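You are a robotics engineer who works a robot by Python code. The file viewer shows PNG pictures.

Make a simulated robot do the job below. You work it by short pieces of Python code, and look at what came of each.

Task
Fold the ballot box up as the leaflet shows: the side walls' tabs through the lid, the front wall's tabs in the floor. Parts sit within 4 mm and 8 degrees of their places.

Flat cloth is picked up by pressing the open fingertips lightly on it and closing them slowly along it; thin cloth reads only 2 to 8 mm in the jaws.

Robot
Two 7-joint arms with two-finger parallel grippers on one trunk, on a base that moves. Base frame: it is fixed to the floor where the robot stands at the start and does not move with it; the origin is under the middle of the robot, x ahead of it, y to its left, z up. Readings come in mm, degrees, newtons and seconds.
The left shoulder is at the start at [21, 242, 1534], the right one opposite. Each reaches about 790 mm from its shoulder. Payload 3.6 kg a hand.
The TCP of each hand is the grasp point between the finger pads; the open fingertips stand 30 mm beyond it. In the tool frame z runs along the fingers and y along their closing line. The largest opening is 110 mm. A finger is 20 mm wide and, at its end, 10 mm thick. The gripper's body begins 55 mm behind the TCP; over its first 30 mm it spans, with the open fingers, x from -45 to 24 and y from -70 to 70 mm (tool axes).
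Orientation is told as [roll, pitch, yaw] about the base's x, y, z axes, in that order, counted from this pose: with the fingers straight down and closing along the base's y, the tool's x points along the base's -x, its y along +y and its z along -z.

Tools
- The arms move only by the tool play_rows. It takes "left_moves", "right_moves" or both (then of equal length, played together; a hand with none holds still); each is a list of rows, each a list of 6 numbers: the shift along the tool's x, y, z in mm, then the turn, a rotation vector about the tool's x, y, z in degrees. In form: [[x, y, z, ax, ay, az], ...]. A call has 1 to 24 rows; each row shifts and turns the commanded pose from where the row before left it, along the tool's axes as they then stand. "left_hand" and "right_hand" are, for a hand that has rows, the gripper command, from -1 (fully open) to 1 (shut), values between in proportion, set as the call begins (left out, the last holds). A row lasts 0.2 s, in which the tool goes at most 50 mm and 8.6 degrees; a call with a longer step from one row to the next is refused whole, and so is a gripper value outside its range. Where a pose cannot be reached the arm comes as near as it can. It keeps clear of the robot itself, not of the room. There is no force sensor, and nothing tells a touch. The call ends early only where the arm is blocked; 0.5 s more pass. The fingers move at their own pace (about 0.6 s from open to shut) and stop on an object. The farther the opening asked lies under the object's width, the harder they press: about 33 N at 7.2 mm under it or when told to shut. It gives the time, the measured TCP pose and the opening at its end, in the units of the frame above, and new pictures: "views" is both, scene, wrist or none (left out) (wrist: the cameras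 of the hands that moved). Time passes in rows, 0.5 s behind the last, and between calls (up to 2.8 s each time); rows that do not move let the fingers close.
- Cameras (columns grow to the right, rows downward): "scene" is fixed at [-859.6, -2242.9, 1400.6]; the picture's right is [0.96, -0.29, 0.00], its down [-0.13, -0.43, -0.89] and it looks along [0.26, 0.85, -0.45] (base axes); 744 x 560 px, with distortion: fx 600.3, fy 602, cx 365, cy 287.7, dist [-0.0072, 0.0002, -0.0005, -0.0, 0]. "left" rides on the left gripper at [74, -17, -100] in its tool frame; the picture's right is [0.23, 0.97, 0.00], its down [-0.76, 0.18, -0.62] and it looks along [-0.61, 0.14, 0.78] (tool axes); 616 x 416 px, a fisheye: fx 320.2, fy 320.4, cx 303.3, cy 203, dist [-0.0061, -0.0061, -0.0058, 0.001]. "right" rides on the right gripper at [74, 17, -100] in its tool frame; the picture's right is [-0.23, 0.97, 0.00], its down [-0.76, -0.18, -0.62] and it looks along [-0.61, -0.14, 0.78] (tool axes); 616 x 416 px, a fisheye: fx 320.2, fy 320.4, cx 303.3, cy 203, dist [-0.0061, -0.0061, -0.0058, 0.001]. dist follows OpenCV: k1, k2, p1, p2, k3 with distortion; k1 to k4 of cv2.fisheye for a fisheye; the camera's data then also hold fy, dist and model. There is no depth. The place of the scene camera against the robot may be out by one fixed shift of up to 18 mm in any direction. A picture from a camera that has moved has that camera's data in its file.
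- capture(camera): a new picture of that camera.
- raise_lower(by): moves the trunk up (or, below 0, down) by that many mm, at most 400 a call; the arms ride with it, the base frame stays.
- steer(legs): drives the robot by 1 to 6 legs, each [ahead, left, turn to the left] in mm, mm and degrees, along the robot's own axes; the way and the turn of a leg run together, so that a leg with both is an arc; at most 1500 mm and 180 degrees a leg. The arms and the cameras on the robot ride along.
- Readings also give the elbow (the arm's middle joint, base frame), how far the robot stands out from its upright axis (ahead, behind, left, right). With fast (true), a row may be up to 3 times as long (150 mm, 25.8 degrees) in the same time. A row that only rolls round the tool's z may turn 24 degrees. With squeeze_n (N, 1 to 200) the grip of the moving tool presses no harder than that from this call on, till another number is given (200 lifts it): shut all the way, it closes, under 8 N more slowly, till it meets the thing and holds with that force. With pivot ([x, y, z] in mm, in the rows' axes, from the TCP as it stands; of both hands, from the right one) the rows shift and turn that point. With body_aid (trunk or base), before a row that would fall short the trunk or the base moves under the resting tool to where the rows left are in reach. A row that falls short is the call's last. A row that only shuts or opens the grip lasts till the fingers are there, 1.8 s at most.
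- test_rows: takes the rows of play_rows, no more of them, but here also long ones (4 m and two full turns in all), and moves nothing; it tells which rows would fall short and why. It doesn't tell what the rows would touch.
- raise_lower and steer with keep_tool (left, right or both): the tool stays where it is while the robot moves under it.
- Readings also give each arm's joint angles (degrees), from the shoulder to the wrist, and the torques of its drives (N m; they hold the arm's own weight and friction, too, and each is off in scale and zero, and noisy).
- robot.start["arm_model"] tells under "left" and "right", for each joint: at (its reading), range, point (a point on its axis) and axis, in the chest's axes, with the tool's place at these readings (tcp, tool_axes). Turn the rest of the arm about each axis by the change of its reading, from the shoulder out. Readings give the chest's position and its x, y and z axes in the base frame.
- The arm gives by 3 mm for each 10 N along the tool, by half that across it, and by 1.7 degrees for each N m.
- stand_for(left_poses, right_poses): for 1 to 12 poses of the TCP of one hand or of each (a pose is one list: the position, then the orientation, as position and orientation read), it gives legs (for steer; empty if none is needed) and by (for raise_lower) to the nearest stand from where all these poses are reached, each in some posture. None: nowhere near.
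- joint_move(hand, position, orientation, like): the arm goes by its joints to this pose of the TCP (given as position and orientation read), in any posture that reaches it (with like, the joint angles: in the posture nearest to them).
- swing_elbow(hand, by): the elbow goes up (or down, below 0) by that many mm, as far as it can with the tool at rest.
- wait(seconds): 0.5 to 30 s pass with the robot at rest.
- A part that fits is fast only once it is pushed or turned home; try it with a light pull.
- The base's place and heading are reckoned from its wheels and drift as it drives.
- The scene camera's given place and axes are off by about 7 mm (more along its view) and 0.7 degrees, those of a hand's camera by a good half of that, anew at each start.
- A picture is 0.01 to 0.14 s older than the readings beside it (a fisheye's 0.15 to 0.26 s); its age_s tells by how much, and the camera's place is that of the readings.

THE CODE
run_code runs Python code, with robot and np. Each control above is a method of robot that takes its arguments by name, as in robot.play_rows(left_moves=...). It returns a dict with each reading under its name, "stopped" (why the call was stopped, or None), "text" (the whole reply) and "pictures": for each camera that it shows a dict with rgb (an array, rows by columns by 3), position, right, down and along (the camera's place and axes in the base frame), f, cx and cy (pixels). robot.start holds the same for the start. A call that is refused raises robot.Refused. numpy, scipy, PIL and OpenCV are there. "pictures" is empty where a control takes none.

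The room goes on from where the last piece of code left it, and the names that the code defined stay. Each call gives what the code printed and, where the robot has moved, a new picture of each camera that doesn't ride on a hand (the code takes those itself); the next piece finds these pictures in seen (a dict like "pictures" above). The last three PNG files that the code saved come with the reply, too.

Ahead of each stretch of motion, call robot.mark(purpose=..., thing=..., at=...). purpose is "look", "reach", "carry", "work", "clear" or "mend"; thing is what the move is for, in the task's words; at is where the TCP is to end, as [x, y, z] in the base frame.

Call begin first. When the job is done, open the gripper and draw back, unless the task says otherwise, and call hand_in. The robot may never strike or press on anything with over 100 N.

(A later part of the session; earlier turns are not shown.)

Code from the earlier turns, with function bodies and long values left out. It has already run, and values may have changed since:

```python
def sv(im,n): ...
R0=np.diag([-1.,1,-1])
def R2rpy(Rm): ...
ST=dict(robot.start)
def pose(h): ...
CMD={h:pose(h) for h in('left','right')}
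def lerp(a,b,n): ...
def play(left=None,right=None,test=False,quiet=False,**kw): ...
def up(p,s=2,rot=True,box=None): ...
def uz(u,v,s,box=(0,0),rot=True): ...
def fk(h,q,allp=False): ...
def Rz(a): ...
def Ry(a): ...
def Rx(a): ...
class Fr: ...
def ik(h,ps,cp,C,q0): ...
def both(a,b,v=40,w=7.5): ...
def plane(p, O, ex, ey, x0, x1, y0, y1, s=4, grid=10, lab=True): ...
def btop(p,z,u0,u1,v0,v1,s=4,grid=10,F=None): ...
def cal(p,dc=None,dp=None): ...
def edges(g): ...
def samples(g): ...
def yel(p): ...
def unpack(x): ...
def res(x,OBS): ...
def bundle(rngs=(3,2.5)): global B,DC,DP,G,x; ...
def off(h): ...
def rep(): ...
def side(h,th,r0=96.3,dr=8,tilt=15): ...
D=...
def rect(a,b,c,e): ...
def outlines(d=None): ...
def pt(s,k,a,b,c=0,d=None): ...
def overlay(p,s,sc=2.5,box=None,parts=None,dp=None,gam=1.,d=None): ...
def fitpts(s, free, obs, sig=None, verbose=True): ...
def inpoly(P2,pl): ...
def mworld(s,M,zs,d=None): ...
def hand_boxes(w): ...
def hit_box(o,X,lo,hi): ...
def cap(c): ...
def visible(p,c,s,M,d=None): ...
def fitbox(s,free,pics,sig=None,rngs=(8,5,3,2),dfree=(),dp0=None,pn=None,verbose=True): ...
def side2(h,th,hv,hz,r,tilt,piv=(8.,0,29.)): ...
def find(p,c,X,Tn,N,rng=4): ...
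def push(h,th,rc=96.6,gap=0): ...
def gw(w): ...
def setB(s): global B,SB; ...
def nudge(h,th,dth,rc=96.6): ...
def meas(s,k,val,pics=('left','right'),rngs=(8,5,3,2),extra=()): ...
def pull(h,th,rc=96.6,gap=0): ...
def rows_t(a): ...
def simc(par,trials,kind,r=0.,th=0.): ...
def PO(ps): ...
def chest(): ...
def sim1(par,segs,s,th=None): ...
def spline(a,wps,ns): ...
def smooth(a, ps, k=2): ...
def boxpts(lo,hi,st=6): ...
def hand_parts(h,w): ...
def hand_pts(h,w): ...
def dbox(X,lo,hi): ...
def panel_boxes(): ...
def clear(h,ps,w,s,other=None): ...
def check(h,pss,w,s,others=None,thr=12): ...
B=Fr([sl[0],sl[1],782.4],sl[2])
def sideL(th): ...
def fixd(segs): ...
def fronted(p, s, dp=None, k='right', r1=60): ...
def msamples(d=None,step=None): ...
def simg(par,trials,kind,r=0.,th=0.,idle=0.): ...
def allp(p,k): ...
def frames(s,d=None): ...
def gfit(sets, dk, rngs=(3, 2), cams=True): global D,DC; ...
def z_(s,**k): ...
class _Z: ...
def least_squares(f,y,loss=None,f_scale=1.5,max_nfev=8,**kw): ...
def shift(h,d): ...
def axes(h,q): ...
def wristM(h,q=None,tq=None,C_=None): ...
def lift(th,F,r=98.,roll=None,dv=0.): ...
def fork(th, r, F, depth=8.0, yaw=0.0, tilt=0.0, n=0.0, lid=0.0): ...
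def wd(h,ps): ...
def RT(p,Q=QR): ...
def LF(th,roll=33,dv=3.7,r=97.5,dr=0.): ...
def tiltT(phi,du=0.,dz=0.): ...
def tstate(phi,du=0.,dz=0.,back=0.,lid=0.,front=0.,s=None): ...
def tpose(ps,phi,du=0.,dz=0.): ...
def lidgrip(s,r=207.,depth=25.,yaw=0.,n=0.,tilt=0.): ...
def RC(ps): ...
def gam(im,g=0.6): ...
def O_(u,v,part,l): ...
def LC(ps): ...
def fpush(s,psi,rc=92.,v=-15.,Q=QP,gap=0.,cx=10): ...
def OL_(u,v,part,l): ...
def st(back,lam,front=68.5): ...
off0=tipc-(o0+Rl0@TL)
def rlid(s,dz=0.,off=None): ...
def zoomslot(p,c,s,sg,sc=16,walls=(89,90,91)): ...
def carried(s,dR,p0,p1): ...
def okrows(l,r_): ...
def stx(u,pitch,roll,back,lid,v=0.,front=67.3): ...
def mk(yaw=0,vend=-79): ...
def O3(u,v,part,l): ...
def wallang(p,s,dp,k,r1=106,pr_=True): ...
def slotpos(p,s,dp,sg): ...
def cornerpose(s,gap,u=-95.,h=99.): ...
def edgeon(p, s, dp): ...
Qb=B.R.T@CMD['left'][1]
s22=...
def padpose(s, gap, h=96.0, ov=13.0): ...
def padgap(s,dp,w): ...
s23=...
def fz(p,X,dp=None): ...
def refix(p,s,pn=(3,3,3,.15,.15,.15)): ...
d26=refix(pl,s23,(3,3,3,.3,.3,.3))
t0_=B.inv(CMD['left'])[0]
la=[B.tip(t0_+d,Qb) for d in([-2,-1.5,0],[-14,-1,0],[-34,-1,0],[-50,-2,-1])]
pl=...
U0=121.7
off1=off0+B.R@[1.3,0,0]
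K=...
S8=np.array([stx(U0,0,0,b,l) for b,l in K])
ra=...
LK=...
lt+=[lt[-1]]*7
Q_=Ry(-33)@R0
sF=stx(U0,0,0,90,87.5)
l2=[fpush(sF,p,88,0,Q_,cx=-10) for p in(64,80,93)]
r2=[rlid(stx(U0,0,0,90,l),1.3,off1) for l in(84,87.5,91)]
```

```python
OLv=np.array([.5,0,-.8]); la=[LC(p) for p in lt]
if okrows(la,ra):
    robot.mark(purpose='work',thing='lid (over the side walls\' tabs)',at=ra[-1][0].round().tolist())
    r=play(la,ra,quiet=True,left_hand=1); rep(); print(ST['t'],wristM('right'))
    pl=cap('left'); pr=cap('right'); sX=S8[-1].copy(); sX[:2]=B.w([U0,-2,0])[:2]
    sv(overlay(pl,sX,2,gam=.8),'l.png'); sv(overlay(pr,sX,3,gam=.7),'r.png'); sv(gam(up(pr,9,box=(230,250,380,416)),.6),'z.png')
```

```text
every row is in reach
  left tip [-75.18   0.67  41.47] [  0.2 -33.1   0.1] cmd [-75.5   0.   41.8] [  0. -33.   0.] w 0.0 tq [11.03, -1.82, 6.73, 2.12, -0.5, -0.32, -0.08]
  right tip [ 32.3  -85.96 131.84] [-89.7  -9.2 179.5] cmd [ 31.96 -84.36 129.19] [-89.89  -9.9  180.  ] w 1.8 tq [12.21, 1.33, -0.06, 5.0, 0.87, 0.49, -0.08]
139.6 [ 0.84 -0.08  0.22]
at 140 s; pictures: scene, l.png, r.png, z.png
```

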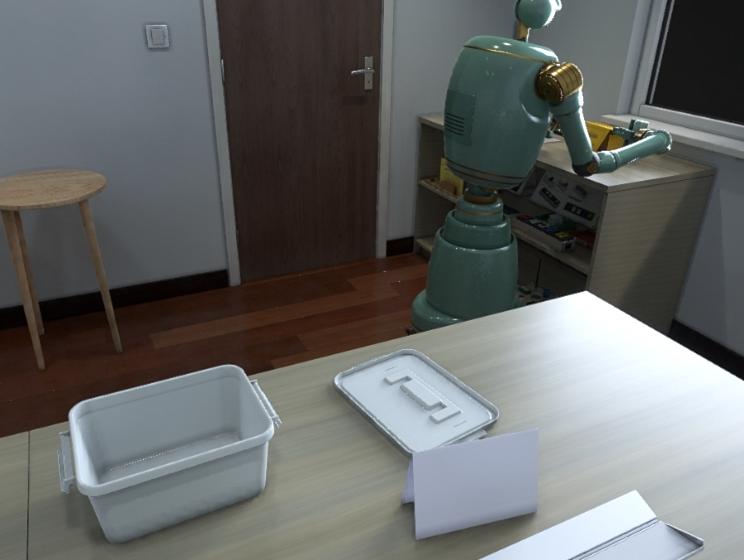

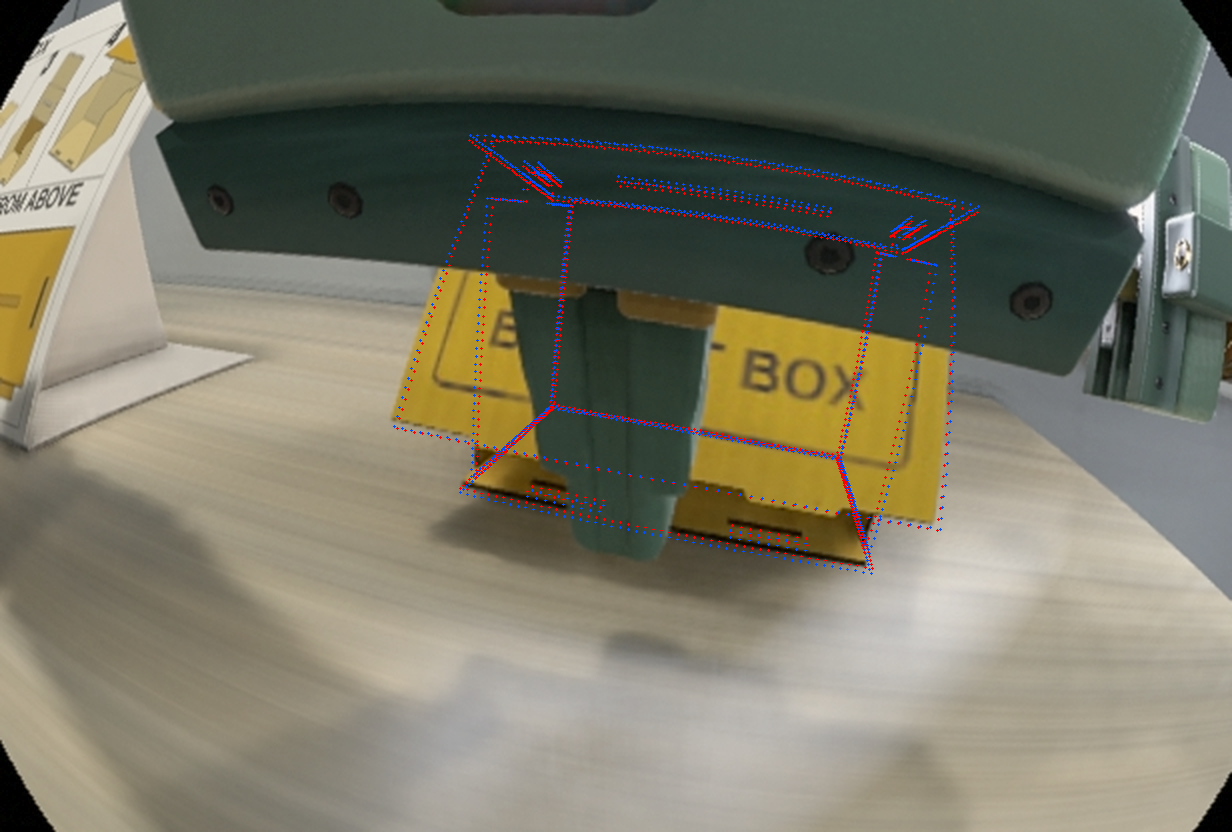

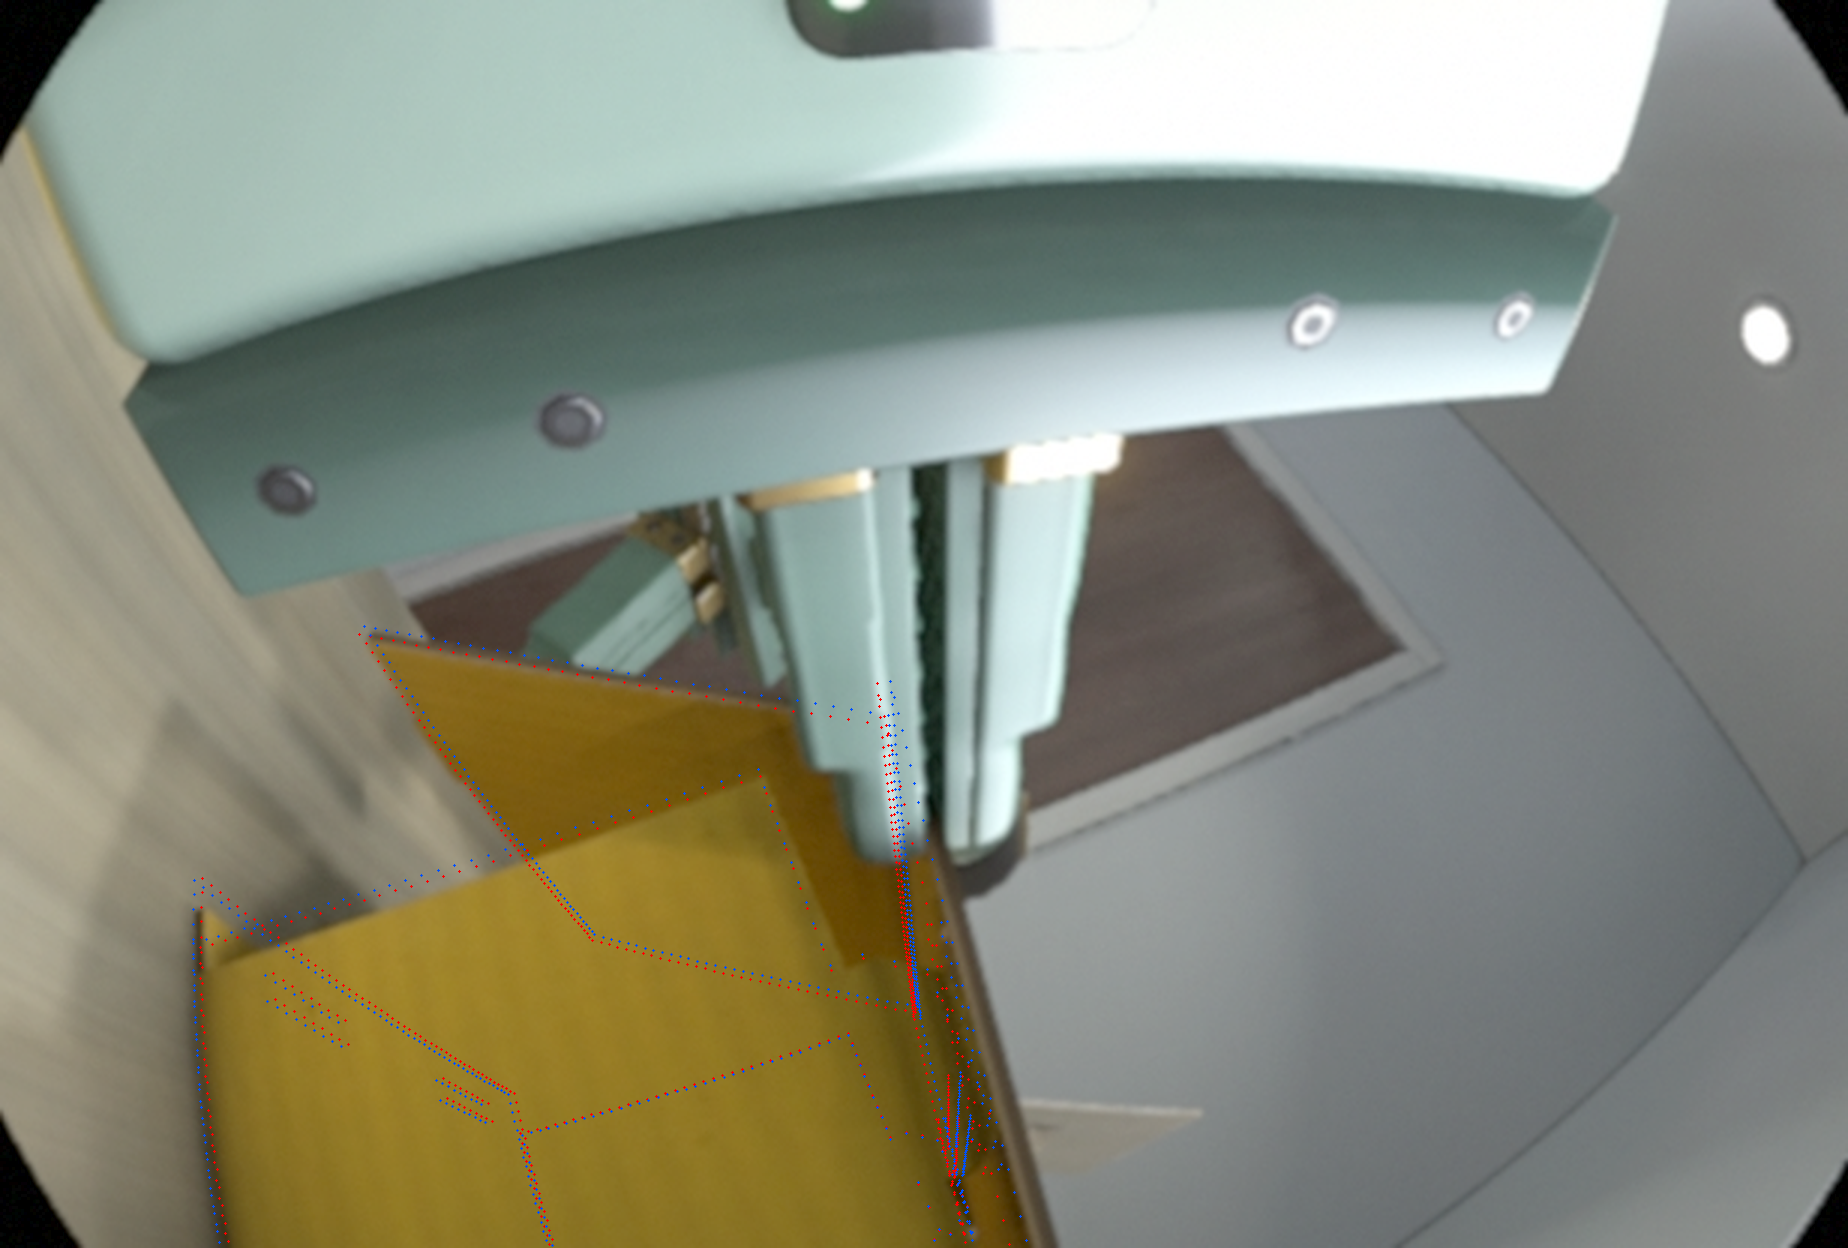

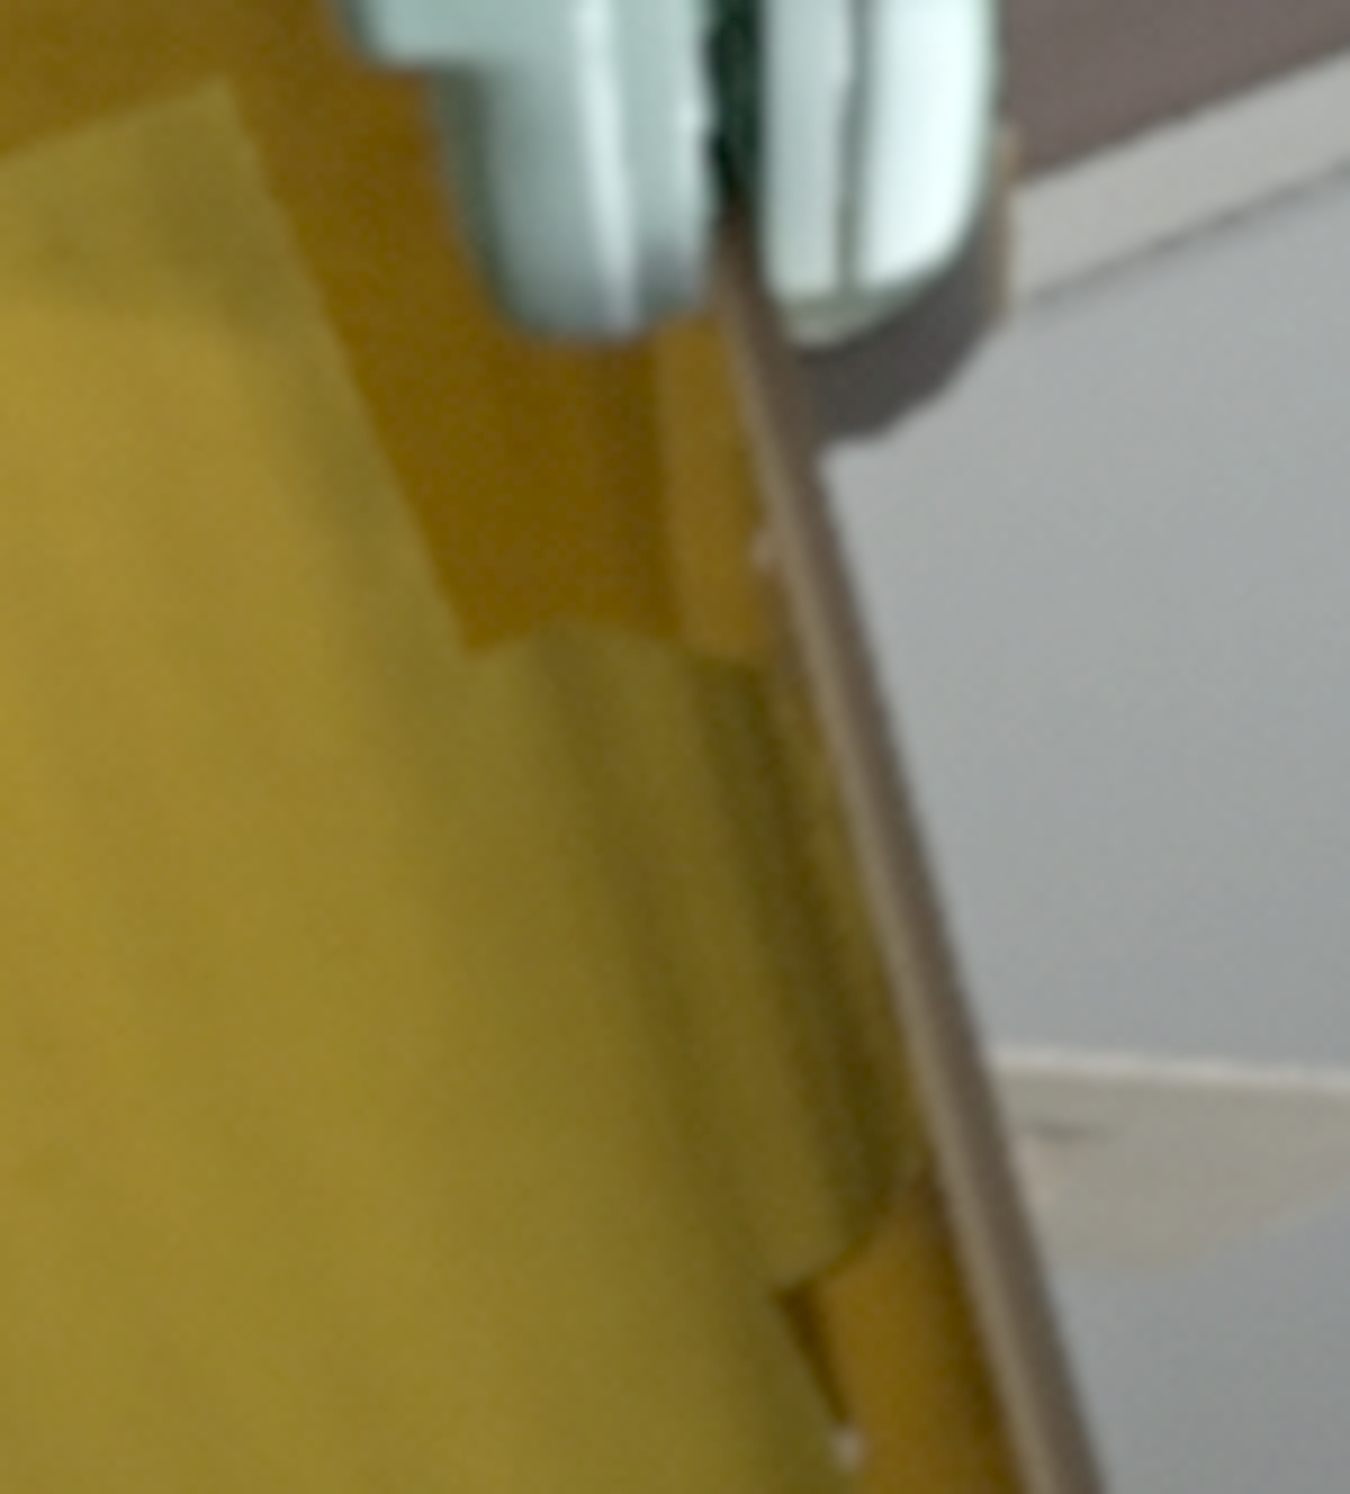

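```python
def O3r(u,v,part,l): return (pr,np.array(uz(u,v,3)),part,l)
def O2l(u,v,part,l): return (pl,np.array(uz(u,v,2)),part,l)
obs=[O3r(765,771,'right',(-107,-110.55,-1)),O3r(850,966,'right',(-71.2,-110.55,-1)),O3r(949,1181,'right',(-37.2,-110.55,-1)),O3r(200,910,'floor',(-121,-79.6,0)),O3r(208,968,'right',(-107,-1,-1)),O3r(370,636,'front',(110.3,-81.07,0)),
 O2l(391,421,'front',(110.3,81.07,-1)),O2l(937,523,'front',(110.3,-81.07,-1)),O2l(463,484,'floor',(-121,79.6,0)),O2l(868,565,'floor',(-121,-79.6,0))]
t=fitpts(sX,[0,1,2,3,4,5,8,9,10],obs,sig=[5,4,2,4,2,3,1.5,3,1.5]); print(B.l(t[[0,1,3]]))
s28,dp28,_=fitbox(t,[0,1,2,3,4,5,8,9,10],[pl,pr],rngs=(3,2,2),sig=[3,3,1,3,1,2,1,2,1]); print(B.l(s28[[0,1,3]]))
for c_ in[(-121,79,-1.05),(-121,-79,-1.05),(0,79,-1.05),(0,-79,-1.05)]: print(B.l(pt(s28,'floor',*c_)).round(1))
o,Rl=frames(s28)['lid']; p_,Q_=pose('right'); print('tip in lid',Rl.T@(p_+dp28[1][:3]+30*Q_[:,2]-o),'lid world',180-s28[8]-s28[9]+s28[5])
sv(overlay(pl,s28,5,dp=dp28[0],gam=.8,box=(180,120,490,310)),'l.png'); sv(overlay(pr,s28,5,dp=dp28[1],gam=.7,box=(50,190,370,416)),'r.png')
```

```text
fit [ 835.64 -216.78    6.24  787.91   -0.03   -2.39   89.6    90.6    90.18
   78.82   66.82] res [-0.3 -1.2  0.5 -0.3  0.4  1.2 -0.8  1.4  0.9 -0.6  0.3  0.4 -0.7 -0.1
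 -0.   0.2  0.2  0.2  0.4  1.7]
[126.79  -0.66   5.51]
state [ 836.16 -217.49    5.6   786.7     0.13   -2.     89.6    90.6    90.2
   78.8    66.7 ] sd [0.95 1.24 0.3  1.04 0.22 0.31 0.26 0.38 0.36] med 0.14 {}
   left dp [ 0.43 -0.49 -0.17  0.06 -0.01  0.13] {'floor': 50, 'left': 2, 'right': 1, 'back': 0, 'lid': 0, 'front': 48}
   right dp [-0.53  0.64  0.3   0.02  0.06 -0.04] {'floor': 8, 'left': 0, 'right': 19, 'back': 0, 'lid': 0, 'front': 52}
[127.23  -1.42   4.3 ]
[ 7.1 78.6 -1.8]
[  5.7 -79.4  -2.2]
[128.   77.6   2.4]
[126.6 -80.4   2. ]
tip in lid [ 91.63 -84.37  -1.06] lid world 9.001842704422529
at 140 s; pictures: l.png, r.png
```

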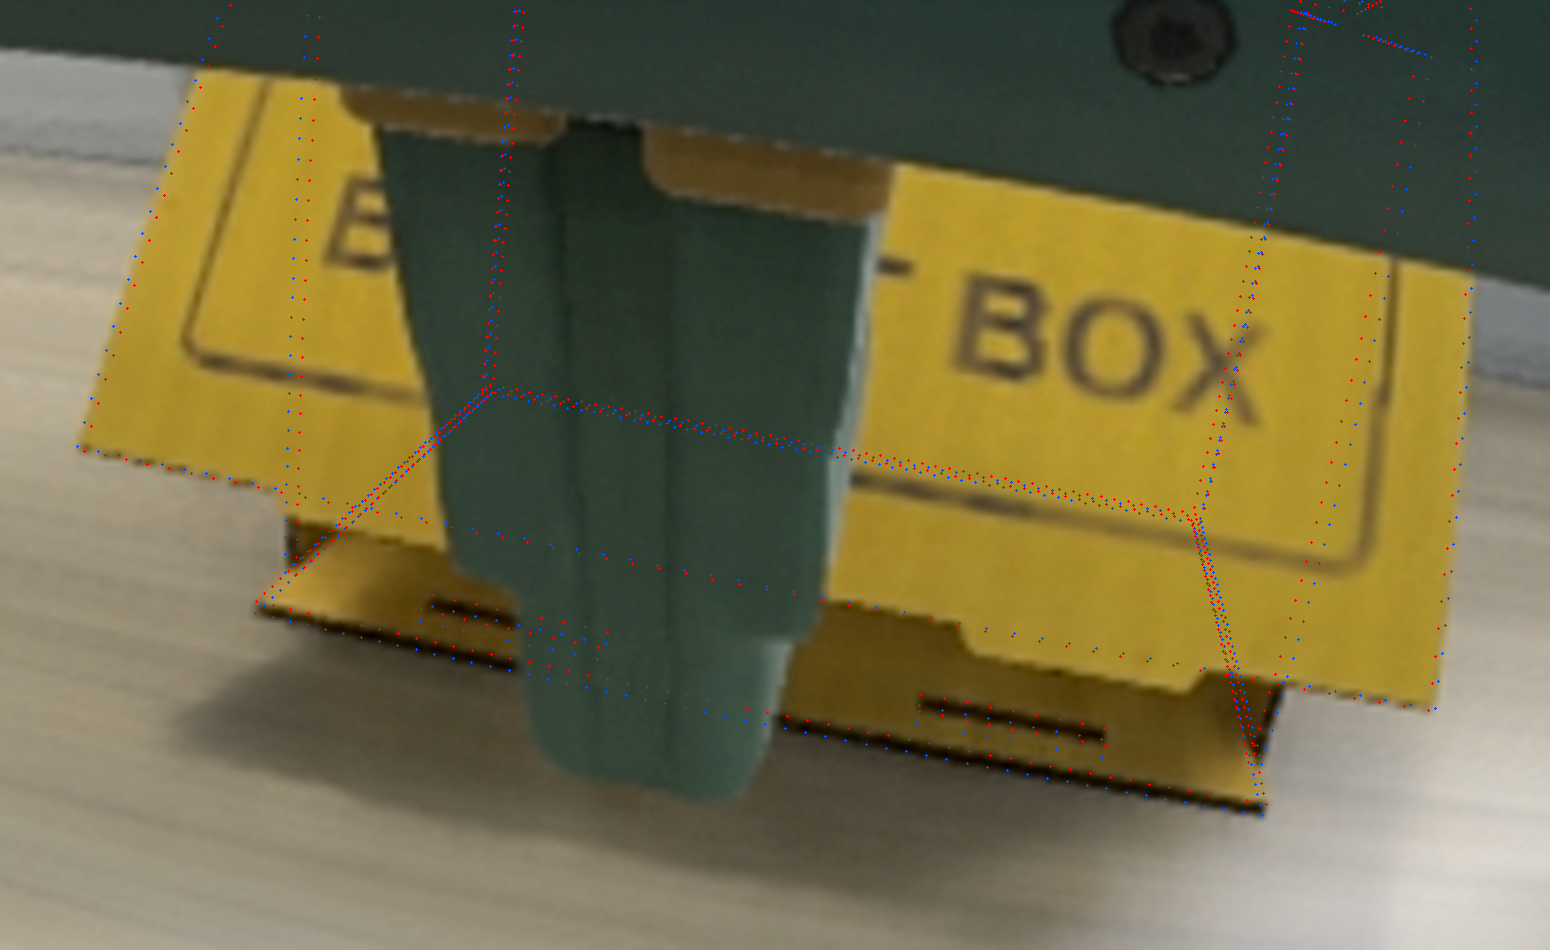

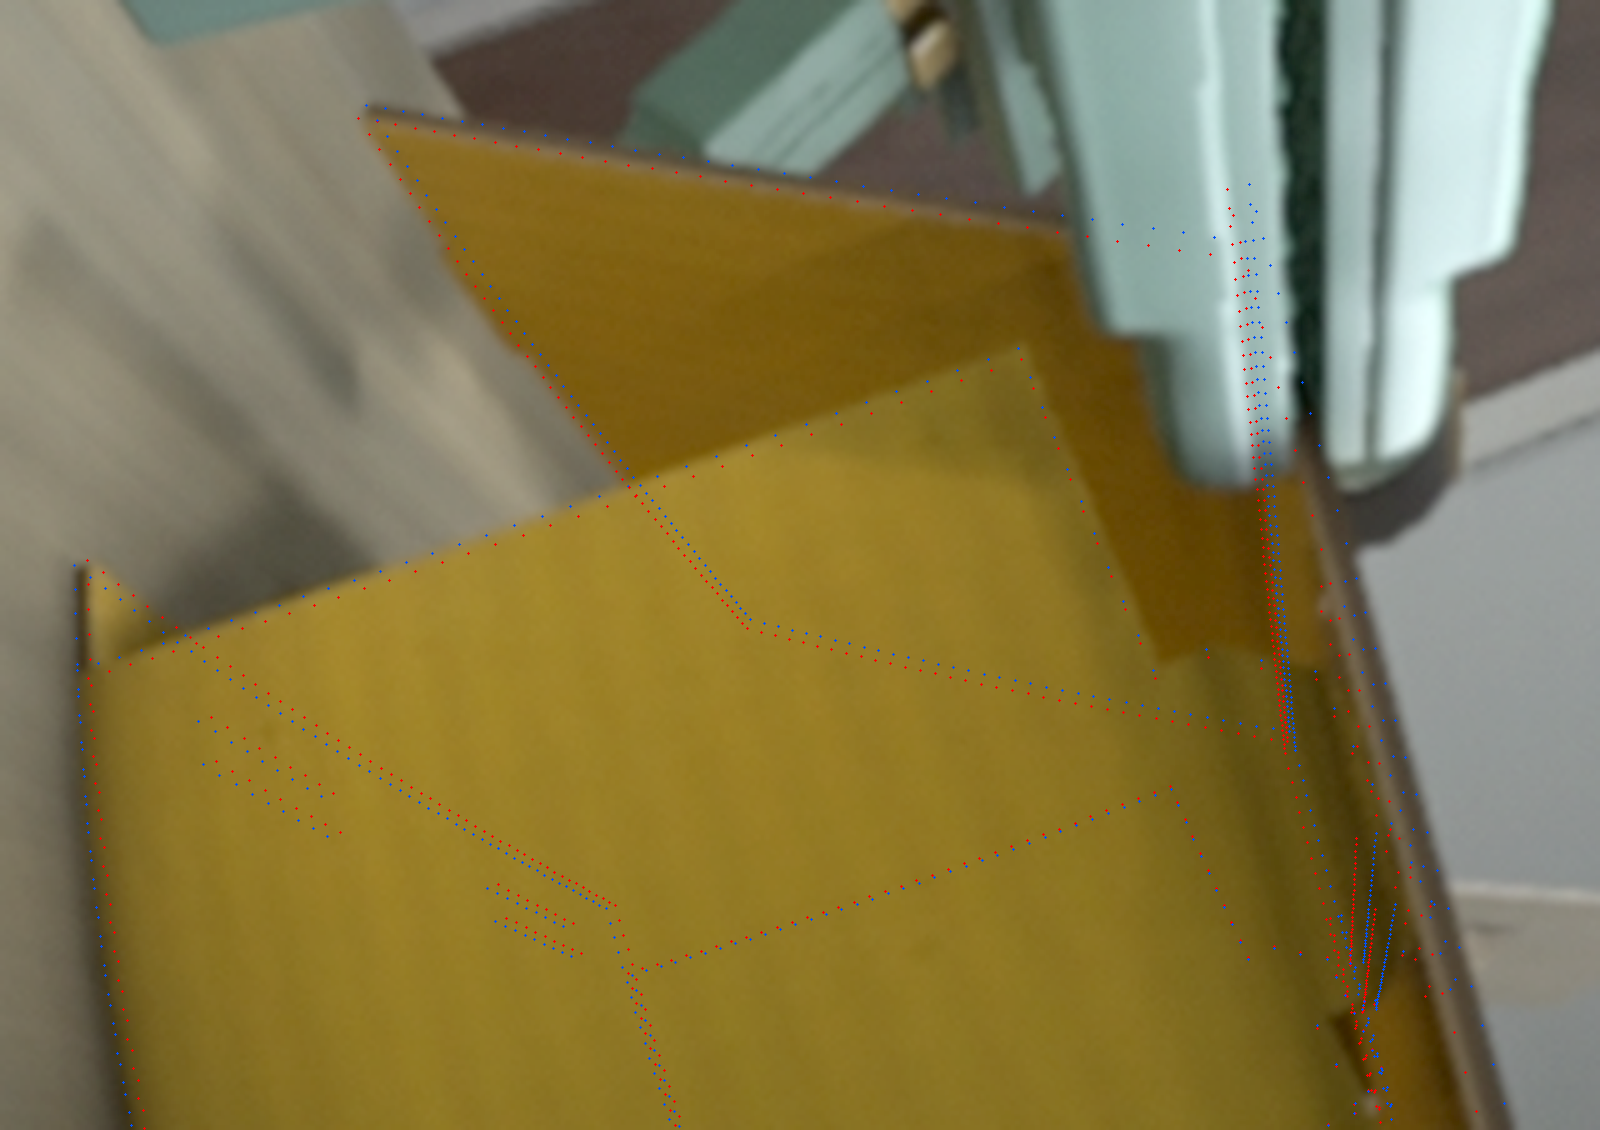

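```python
def rpose(u,z,lam): 
    Q=rlid(stx(0,0,0,90,90-lam))[1]; return (B.w([u,-84.36,z])-30*Q[:,2],Q)
print(B.inv(rpose(31.96,129.19,10.2))[0],R2rpy(B.inv(rpose(31.96,129.19,10.2))[1]))
ra=[rpose(32.3,126.8,9.5),rpose(33,122.3,7.6),rpose(33.8,117.8,5.4),rpose(34.3,115.3,4.0),rpose(34.4,114.6,3.6)]
sF=stx(127.4,0,0,90.2,87.3,v=-1.5); sF[2]=5.7
QH_=Ry(-33)@R0
lt=[B.tip([-72,0,40],QH_),B.tip([-63,0,38],QH_),B.tip([-51,0,36],QH_),fpush(sF,63,88,0,QH_,cx=-10),fpush(sF,67,88,0,QH_,cx=-10),fpush(sF,73,88,0,QH_,cx=-10),fpush(sF,79,88,0,QH_,cx=-10),fpush(sF,82,88,0,QH_,cx=-10)]
SS_=[s28]+[np.r_[sF[:9],l,66.7] for l in(82.5,85,86.7,87.3)]
check('left',lt[:5],0,np.array(SS_),thr=15); print([B.inv(p)[0].round(1).tolist() for p in lt])
la=[LC(p) for p in lt]
if okrows(la,ra):
    robot.mark(purpose='work',thing='lid and front wall',at=la[-1][0].round().tolist())
    r=play(la,ra,quiet=True); rep(); print(ST['t'],wristM('right'))
    pl=cap('left'); pr=cap('right'); sX=sF.copy(); sX[10]=82
    sv(overlay(pl,sX,3,gam=.8),'l.png'); sv(overlay(pr,sX,3,gam=.7),'r.png')
```

```text
[ 31.96 -84.36 129.19] [-89.89  -9.9  180.  ]
left 2 [-51.  -0.  36.] {'front': (14.6, 'f-')}
left 3 [-35.  -0.  36.] {'front': (4.2, 'f-')}
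left 4 [-29.  -0.  33.] {'front': (-0.5, 'f-')}
[[-72.0, -0.0, 40.0], [-63.0, -0.0, 38.0], [-51.0, -0.0, 36.0], [-34.7, -0.4, 36.0], [-29.3, -0.5, 33.1], [-20.9, -0.5, 29.5], [-12.1, -0.6, 26.7], [-7.6, -0.6, 25.7]]
every row is in reach
  left tip [-7.36 -2.9  25.21] [  0.2 -32.9  -0. ] cmd [-8.06 -0.62 26.53] [  0. -33.   0.] w 0.0 tq [12.96, -1.12, 7.17, 2.1, -0.75, -0.2, -0.13]
  right tip [ 34.58 -86.41 117.69] [-89.6  -2.4 179.5] cmd [ 34.4  -84.36 114.6 ] [-89.89  -3.3  180.  ] w 1.8 tq [11.81, -0.01, -0.51, 5.07, 1.06, 0.55, 0.01]
141.6 [1.   0.   0.42]
at 142 s; pictures: scene, l.png, r.png
```

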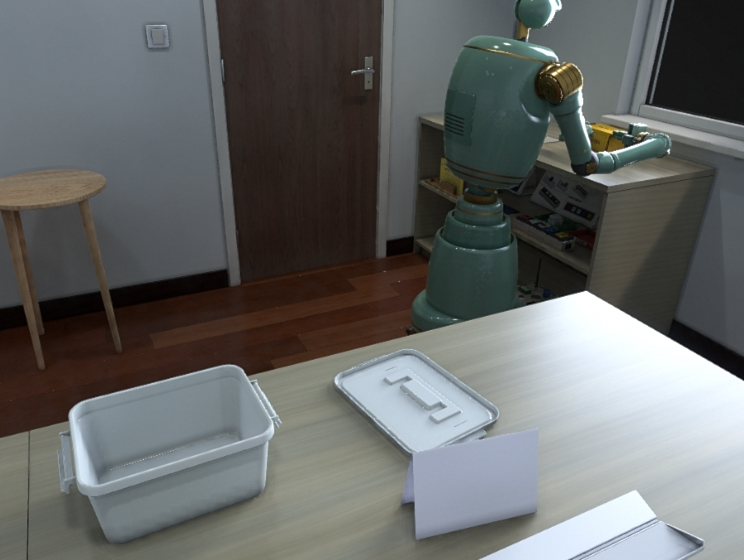

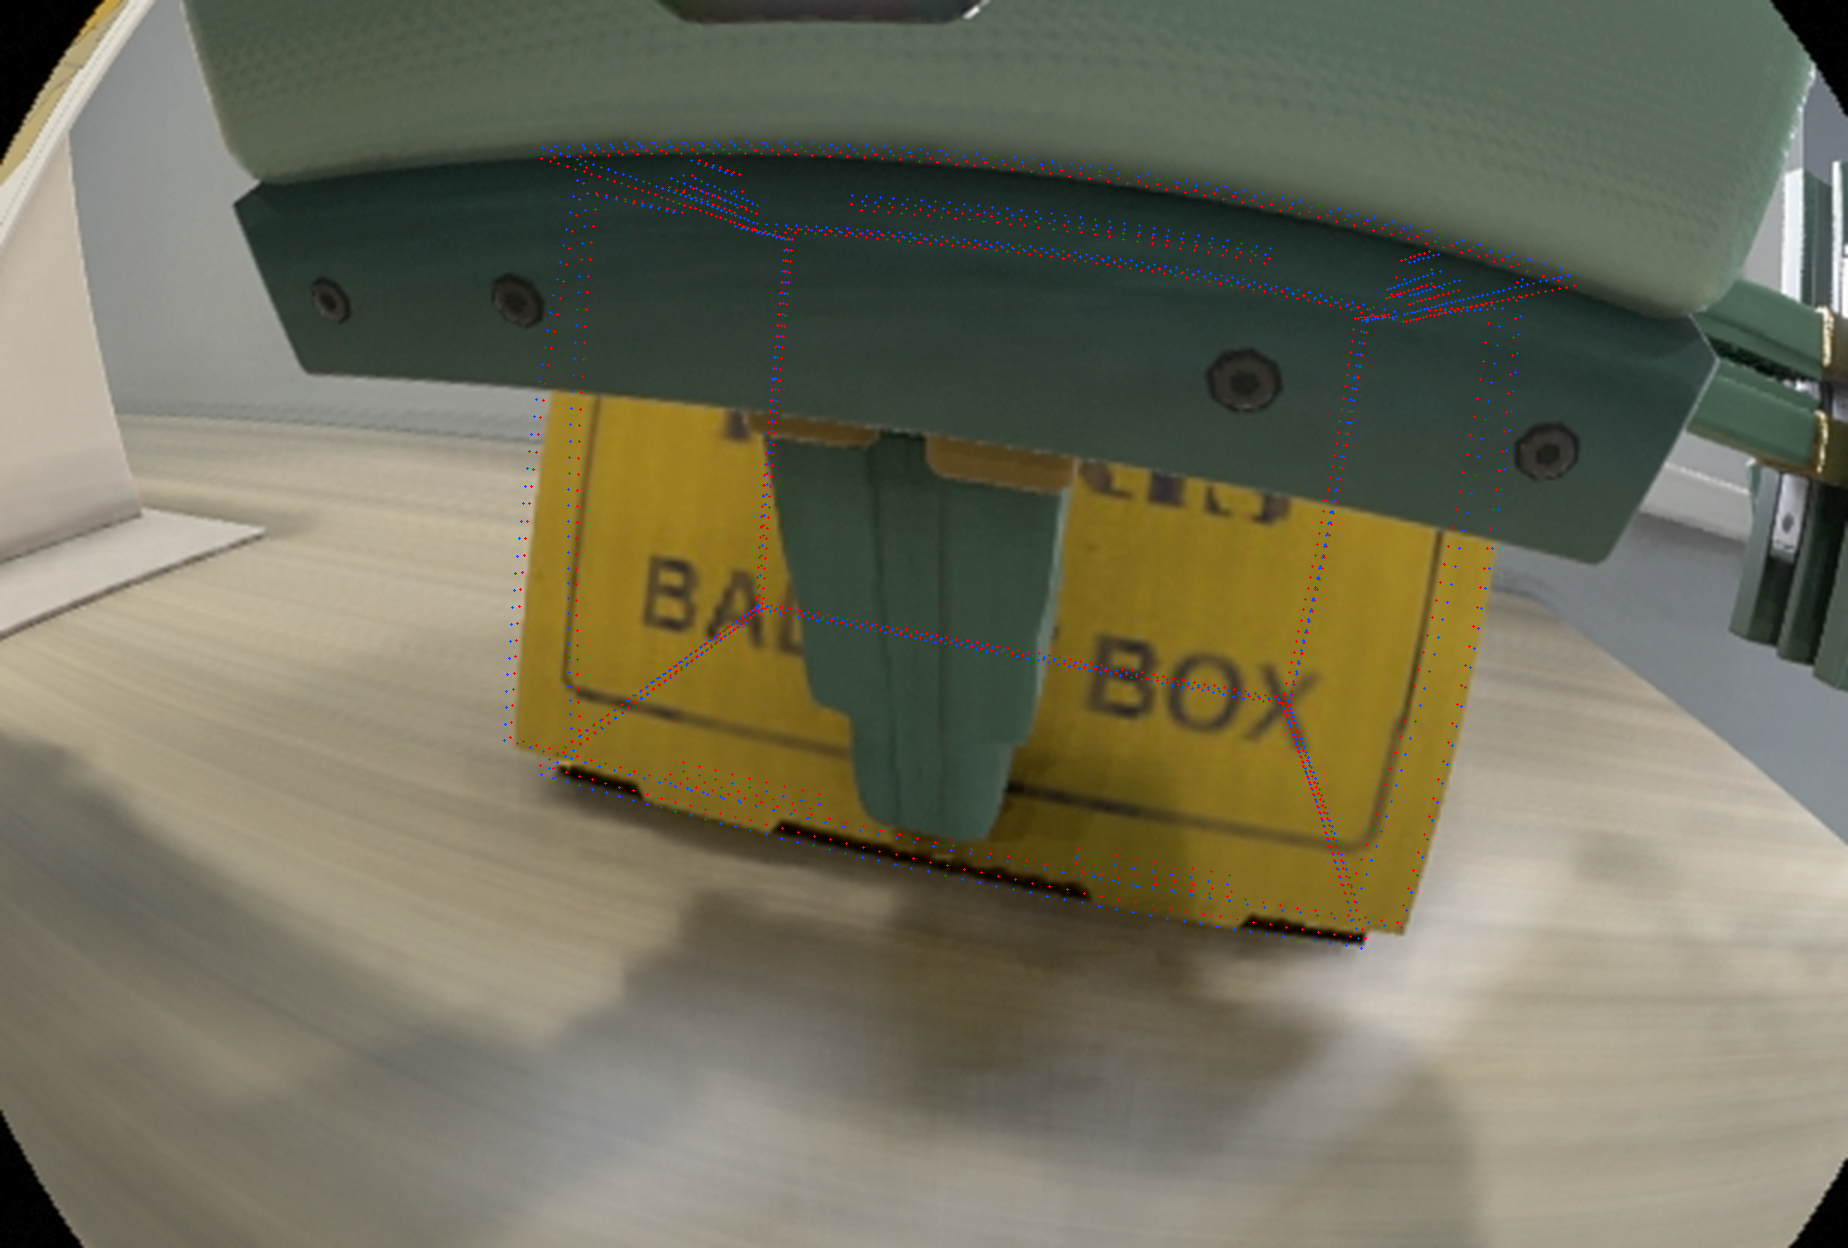

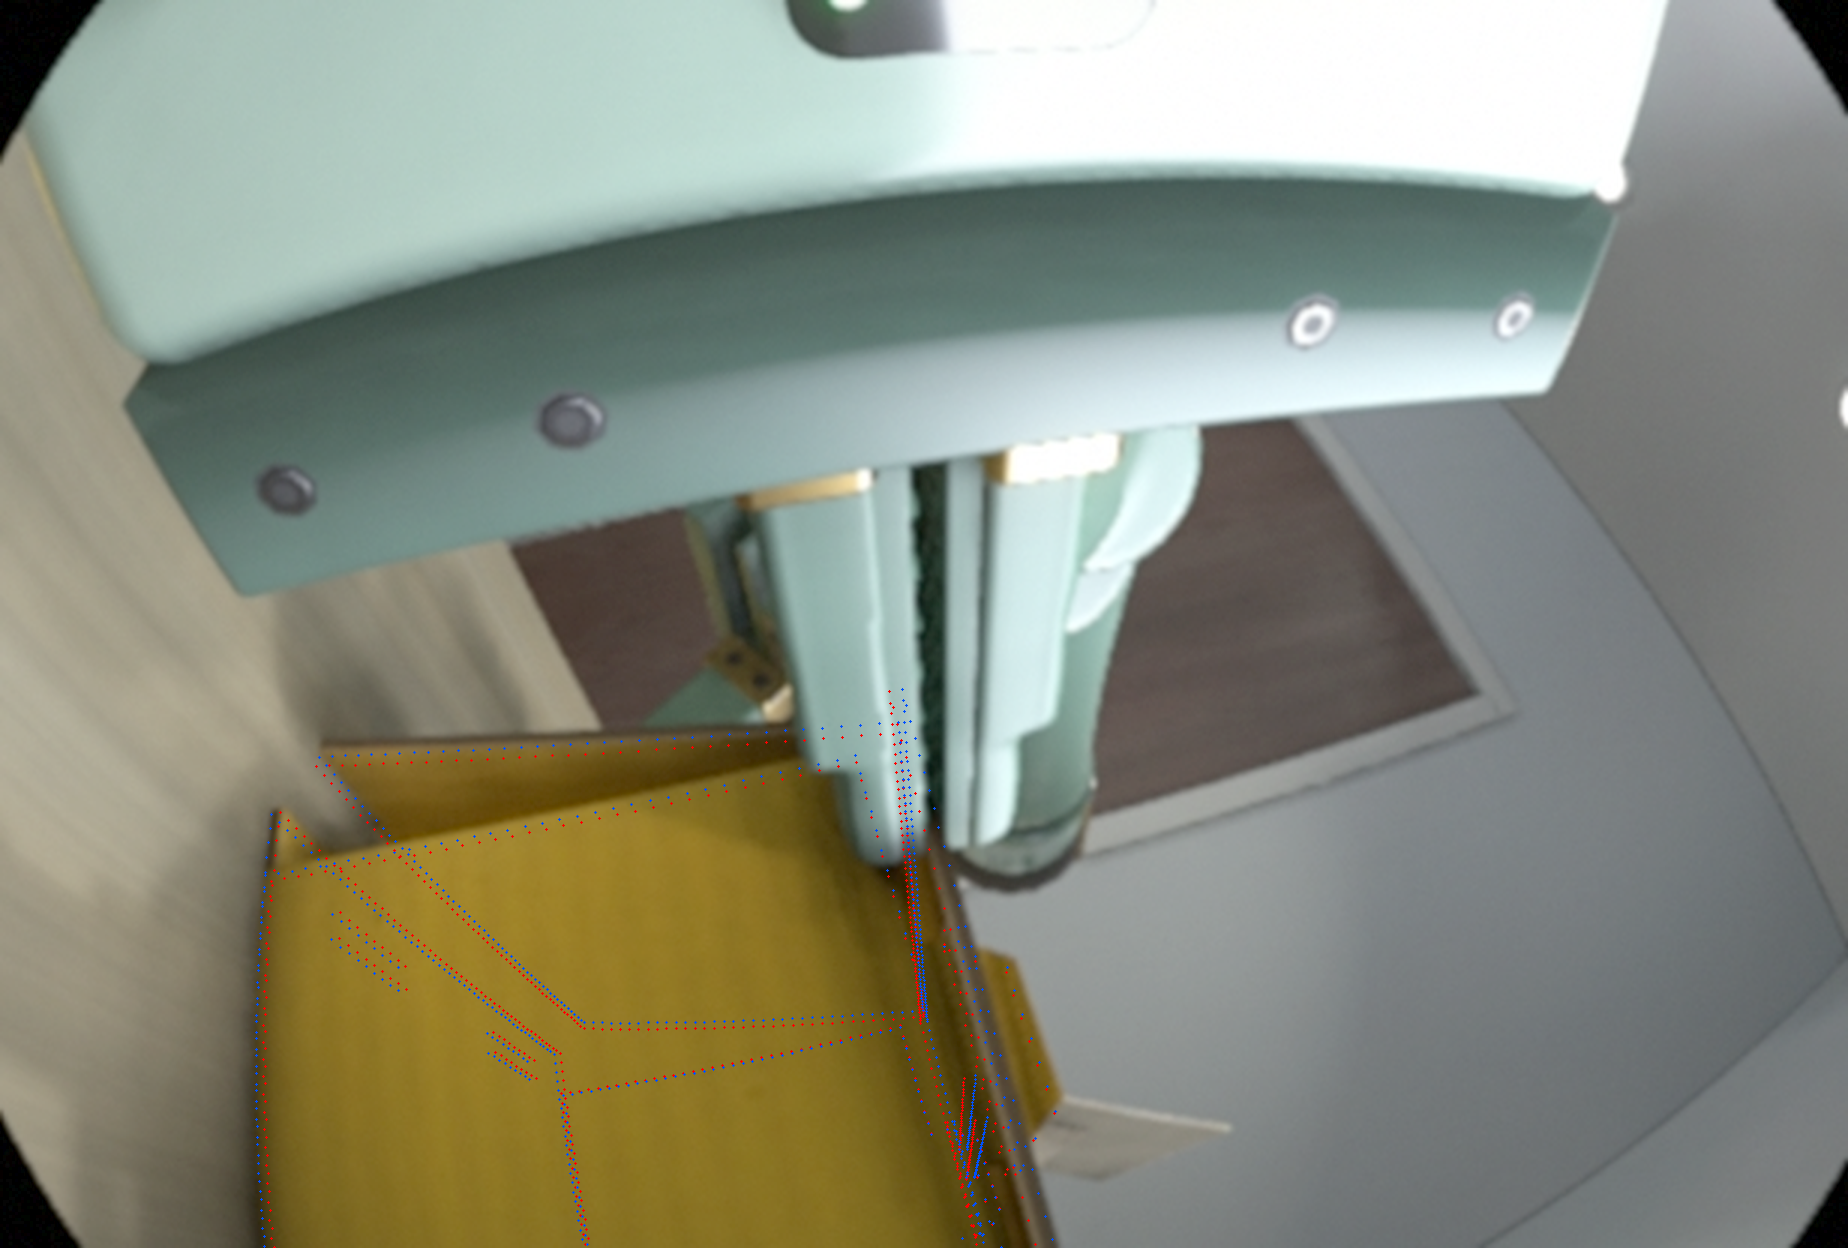

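```python
import inspect
print(sF); print(D)
rep()
```

```text
[ 836.34 -217.55    5.7   782.4     0.      0.     89.6    90.6    90.2
   87.3    67.3 ]
{'a': np.float64(79.5558006593732), 'u0': np.float64(-106.99941620772087), 'u1': -1.5, 'hw': np.float64(110.55273711411513), 'ht': np.float64(123.28422687154833), 'uf': np.float64(-121.00544222194326), 'ab': np.float64(81.07039204616207), 'hb': np.float64(113.79589317309562), 'al': np.float64(91.5057506168926), 'll': np.float64(109.21146454662927), 'hf': 110.3, 'uc': -54.2, 'sl': 36.0, 'sw': np.float64(5.929680528769255), 'hz': 0.0, 'ah': 79.75}
  left tip [-7.36 -2.9  25.21] [  0.2 -32.9  -0. ] cmd [-8.06 -0.62 26.53] [  0. -33.   0.] w 0.0 tq [12.96, -1.12, 7.17, 2.1, -0.75, -0.2, -0.13]
  right tip [ 34.58 -86.41 117.69] [-89.6  -2.4 179.5] cmd [ 34.4  -84.36 114.6 ] [-89.89  -3.3  180.  ] w 1.8 tq [11.81, -0.01, -0.51, 5.07, 1.06, 0.55, 0.01]
at 142 s; pictures: none, as the robot has not moved
```

```python
pl=cap('left'); pr=cap('right'); psn=cap('scene')
sX=sF.copy(); sX[10]=81
sv(gam(up(pl,2),0.8),'l.png'); sv(gam(up(pr,2),0.8),'r.png')
sv(np.hstack([overlay(pl,sX,1.6),overlay(pr,sX,1.6)]),'o.png')
```

```text
at 142 s; pictures: l.png, r.png, o.png
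```

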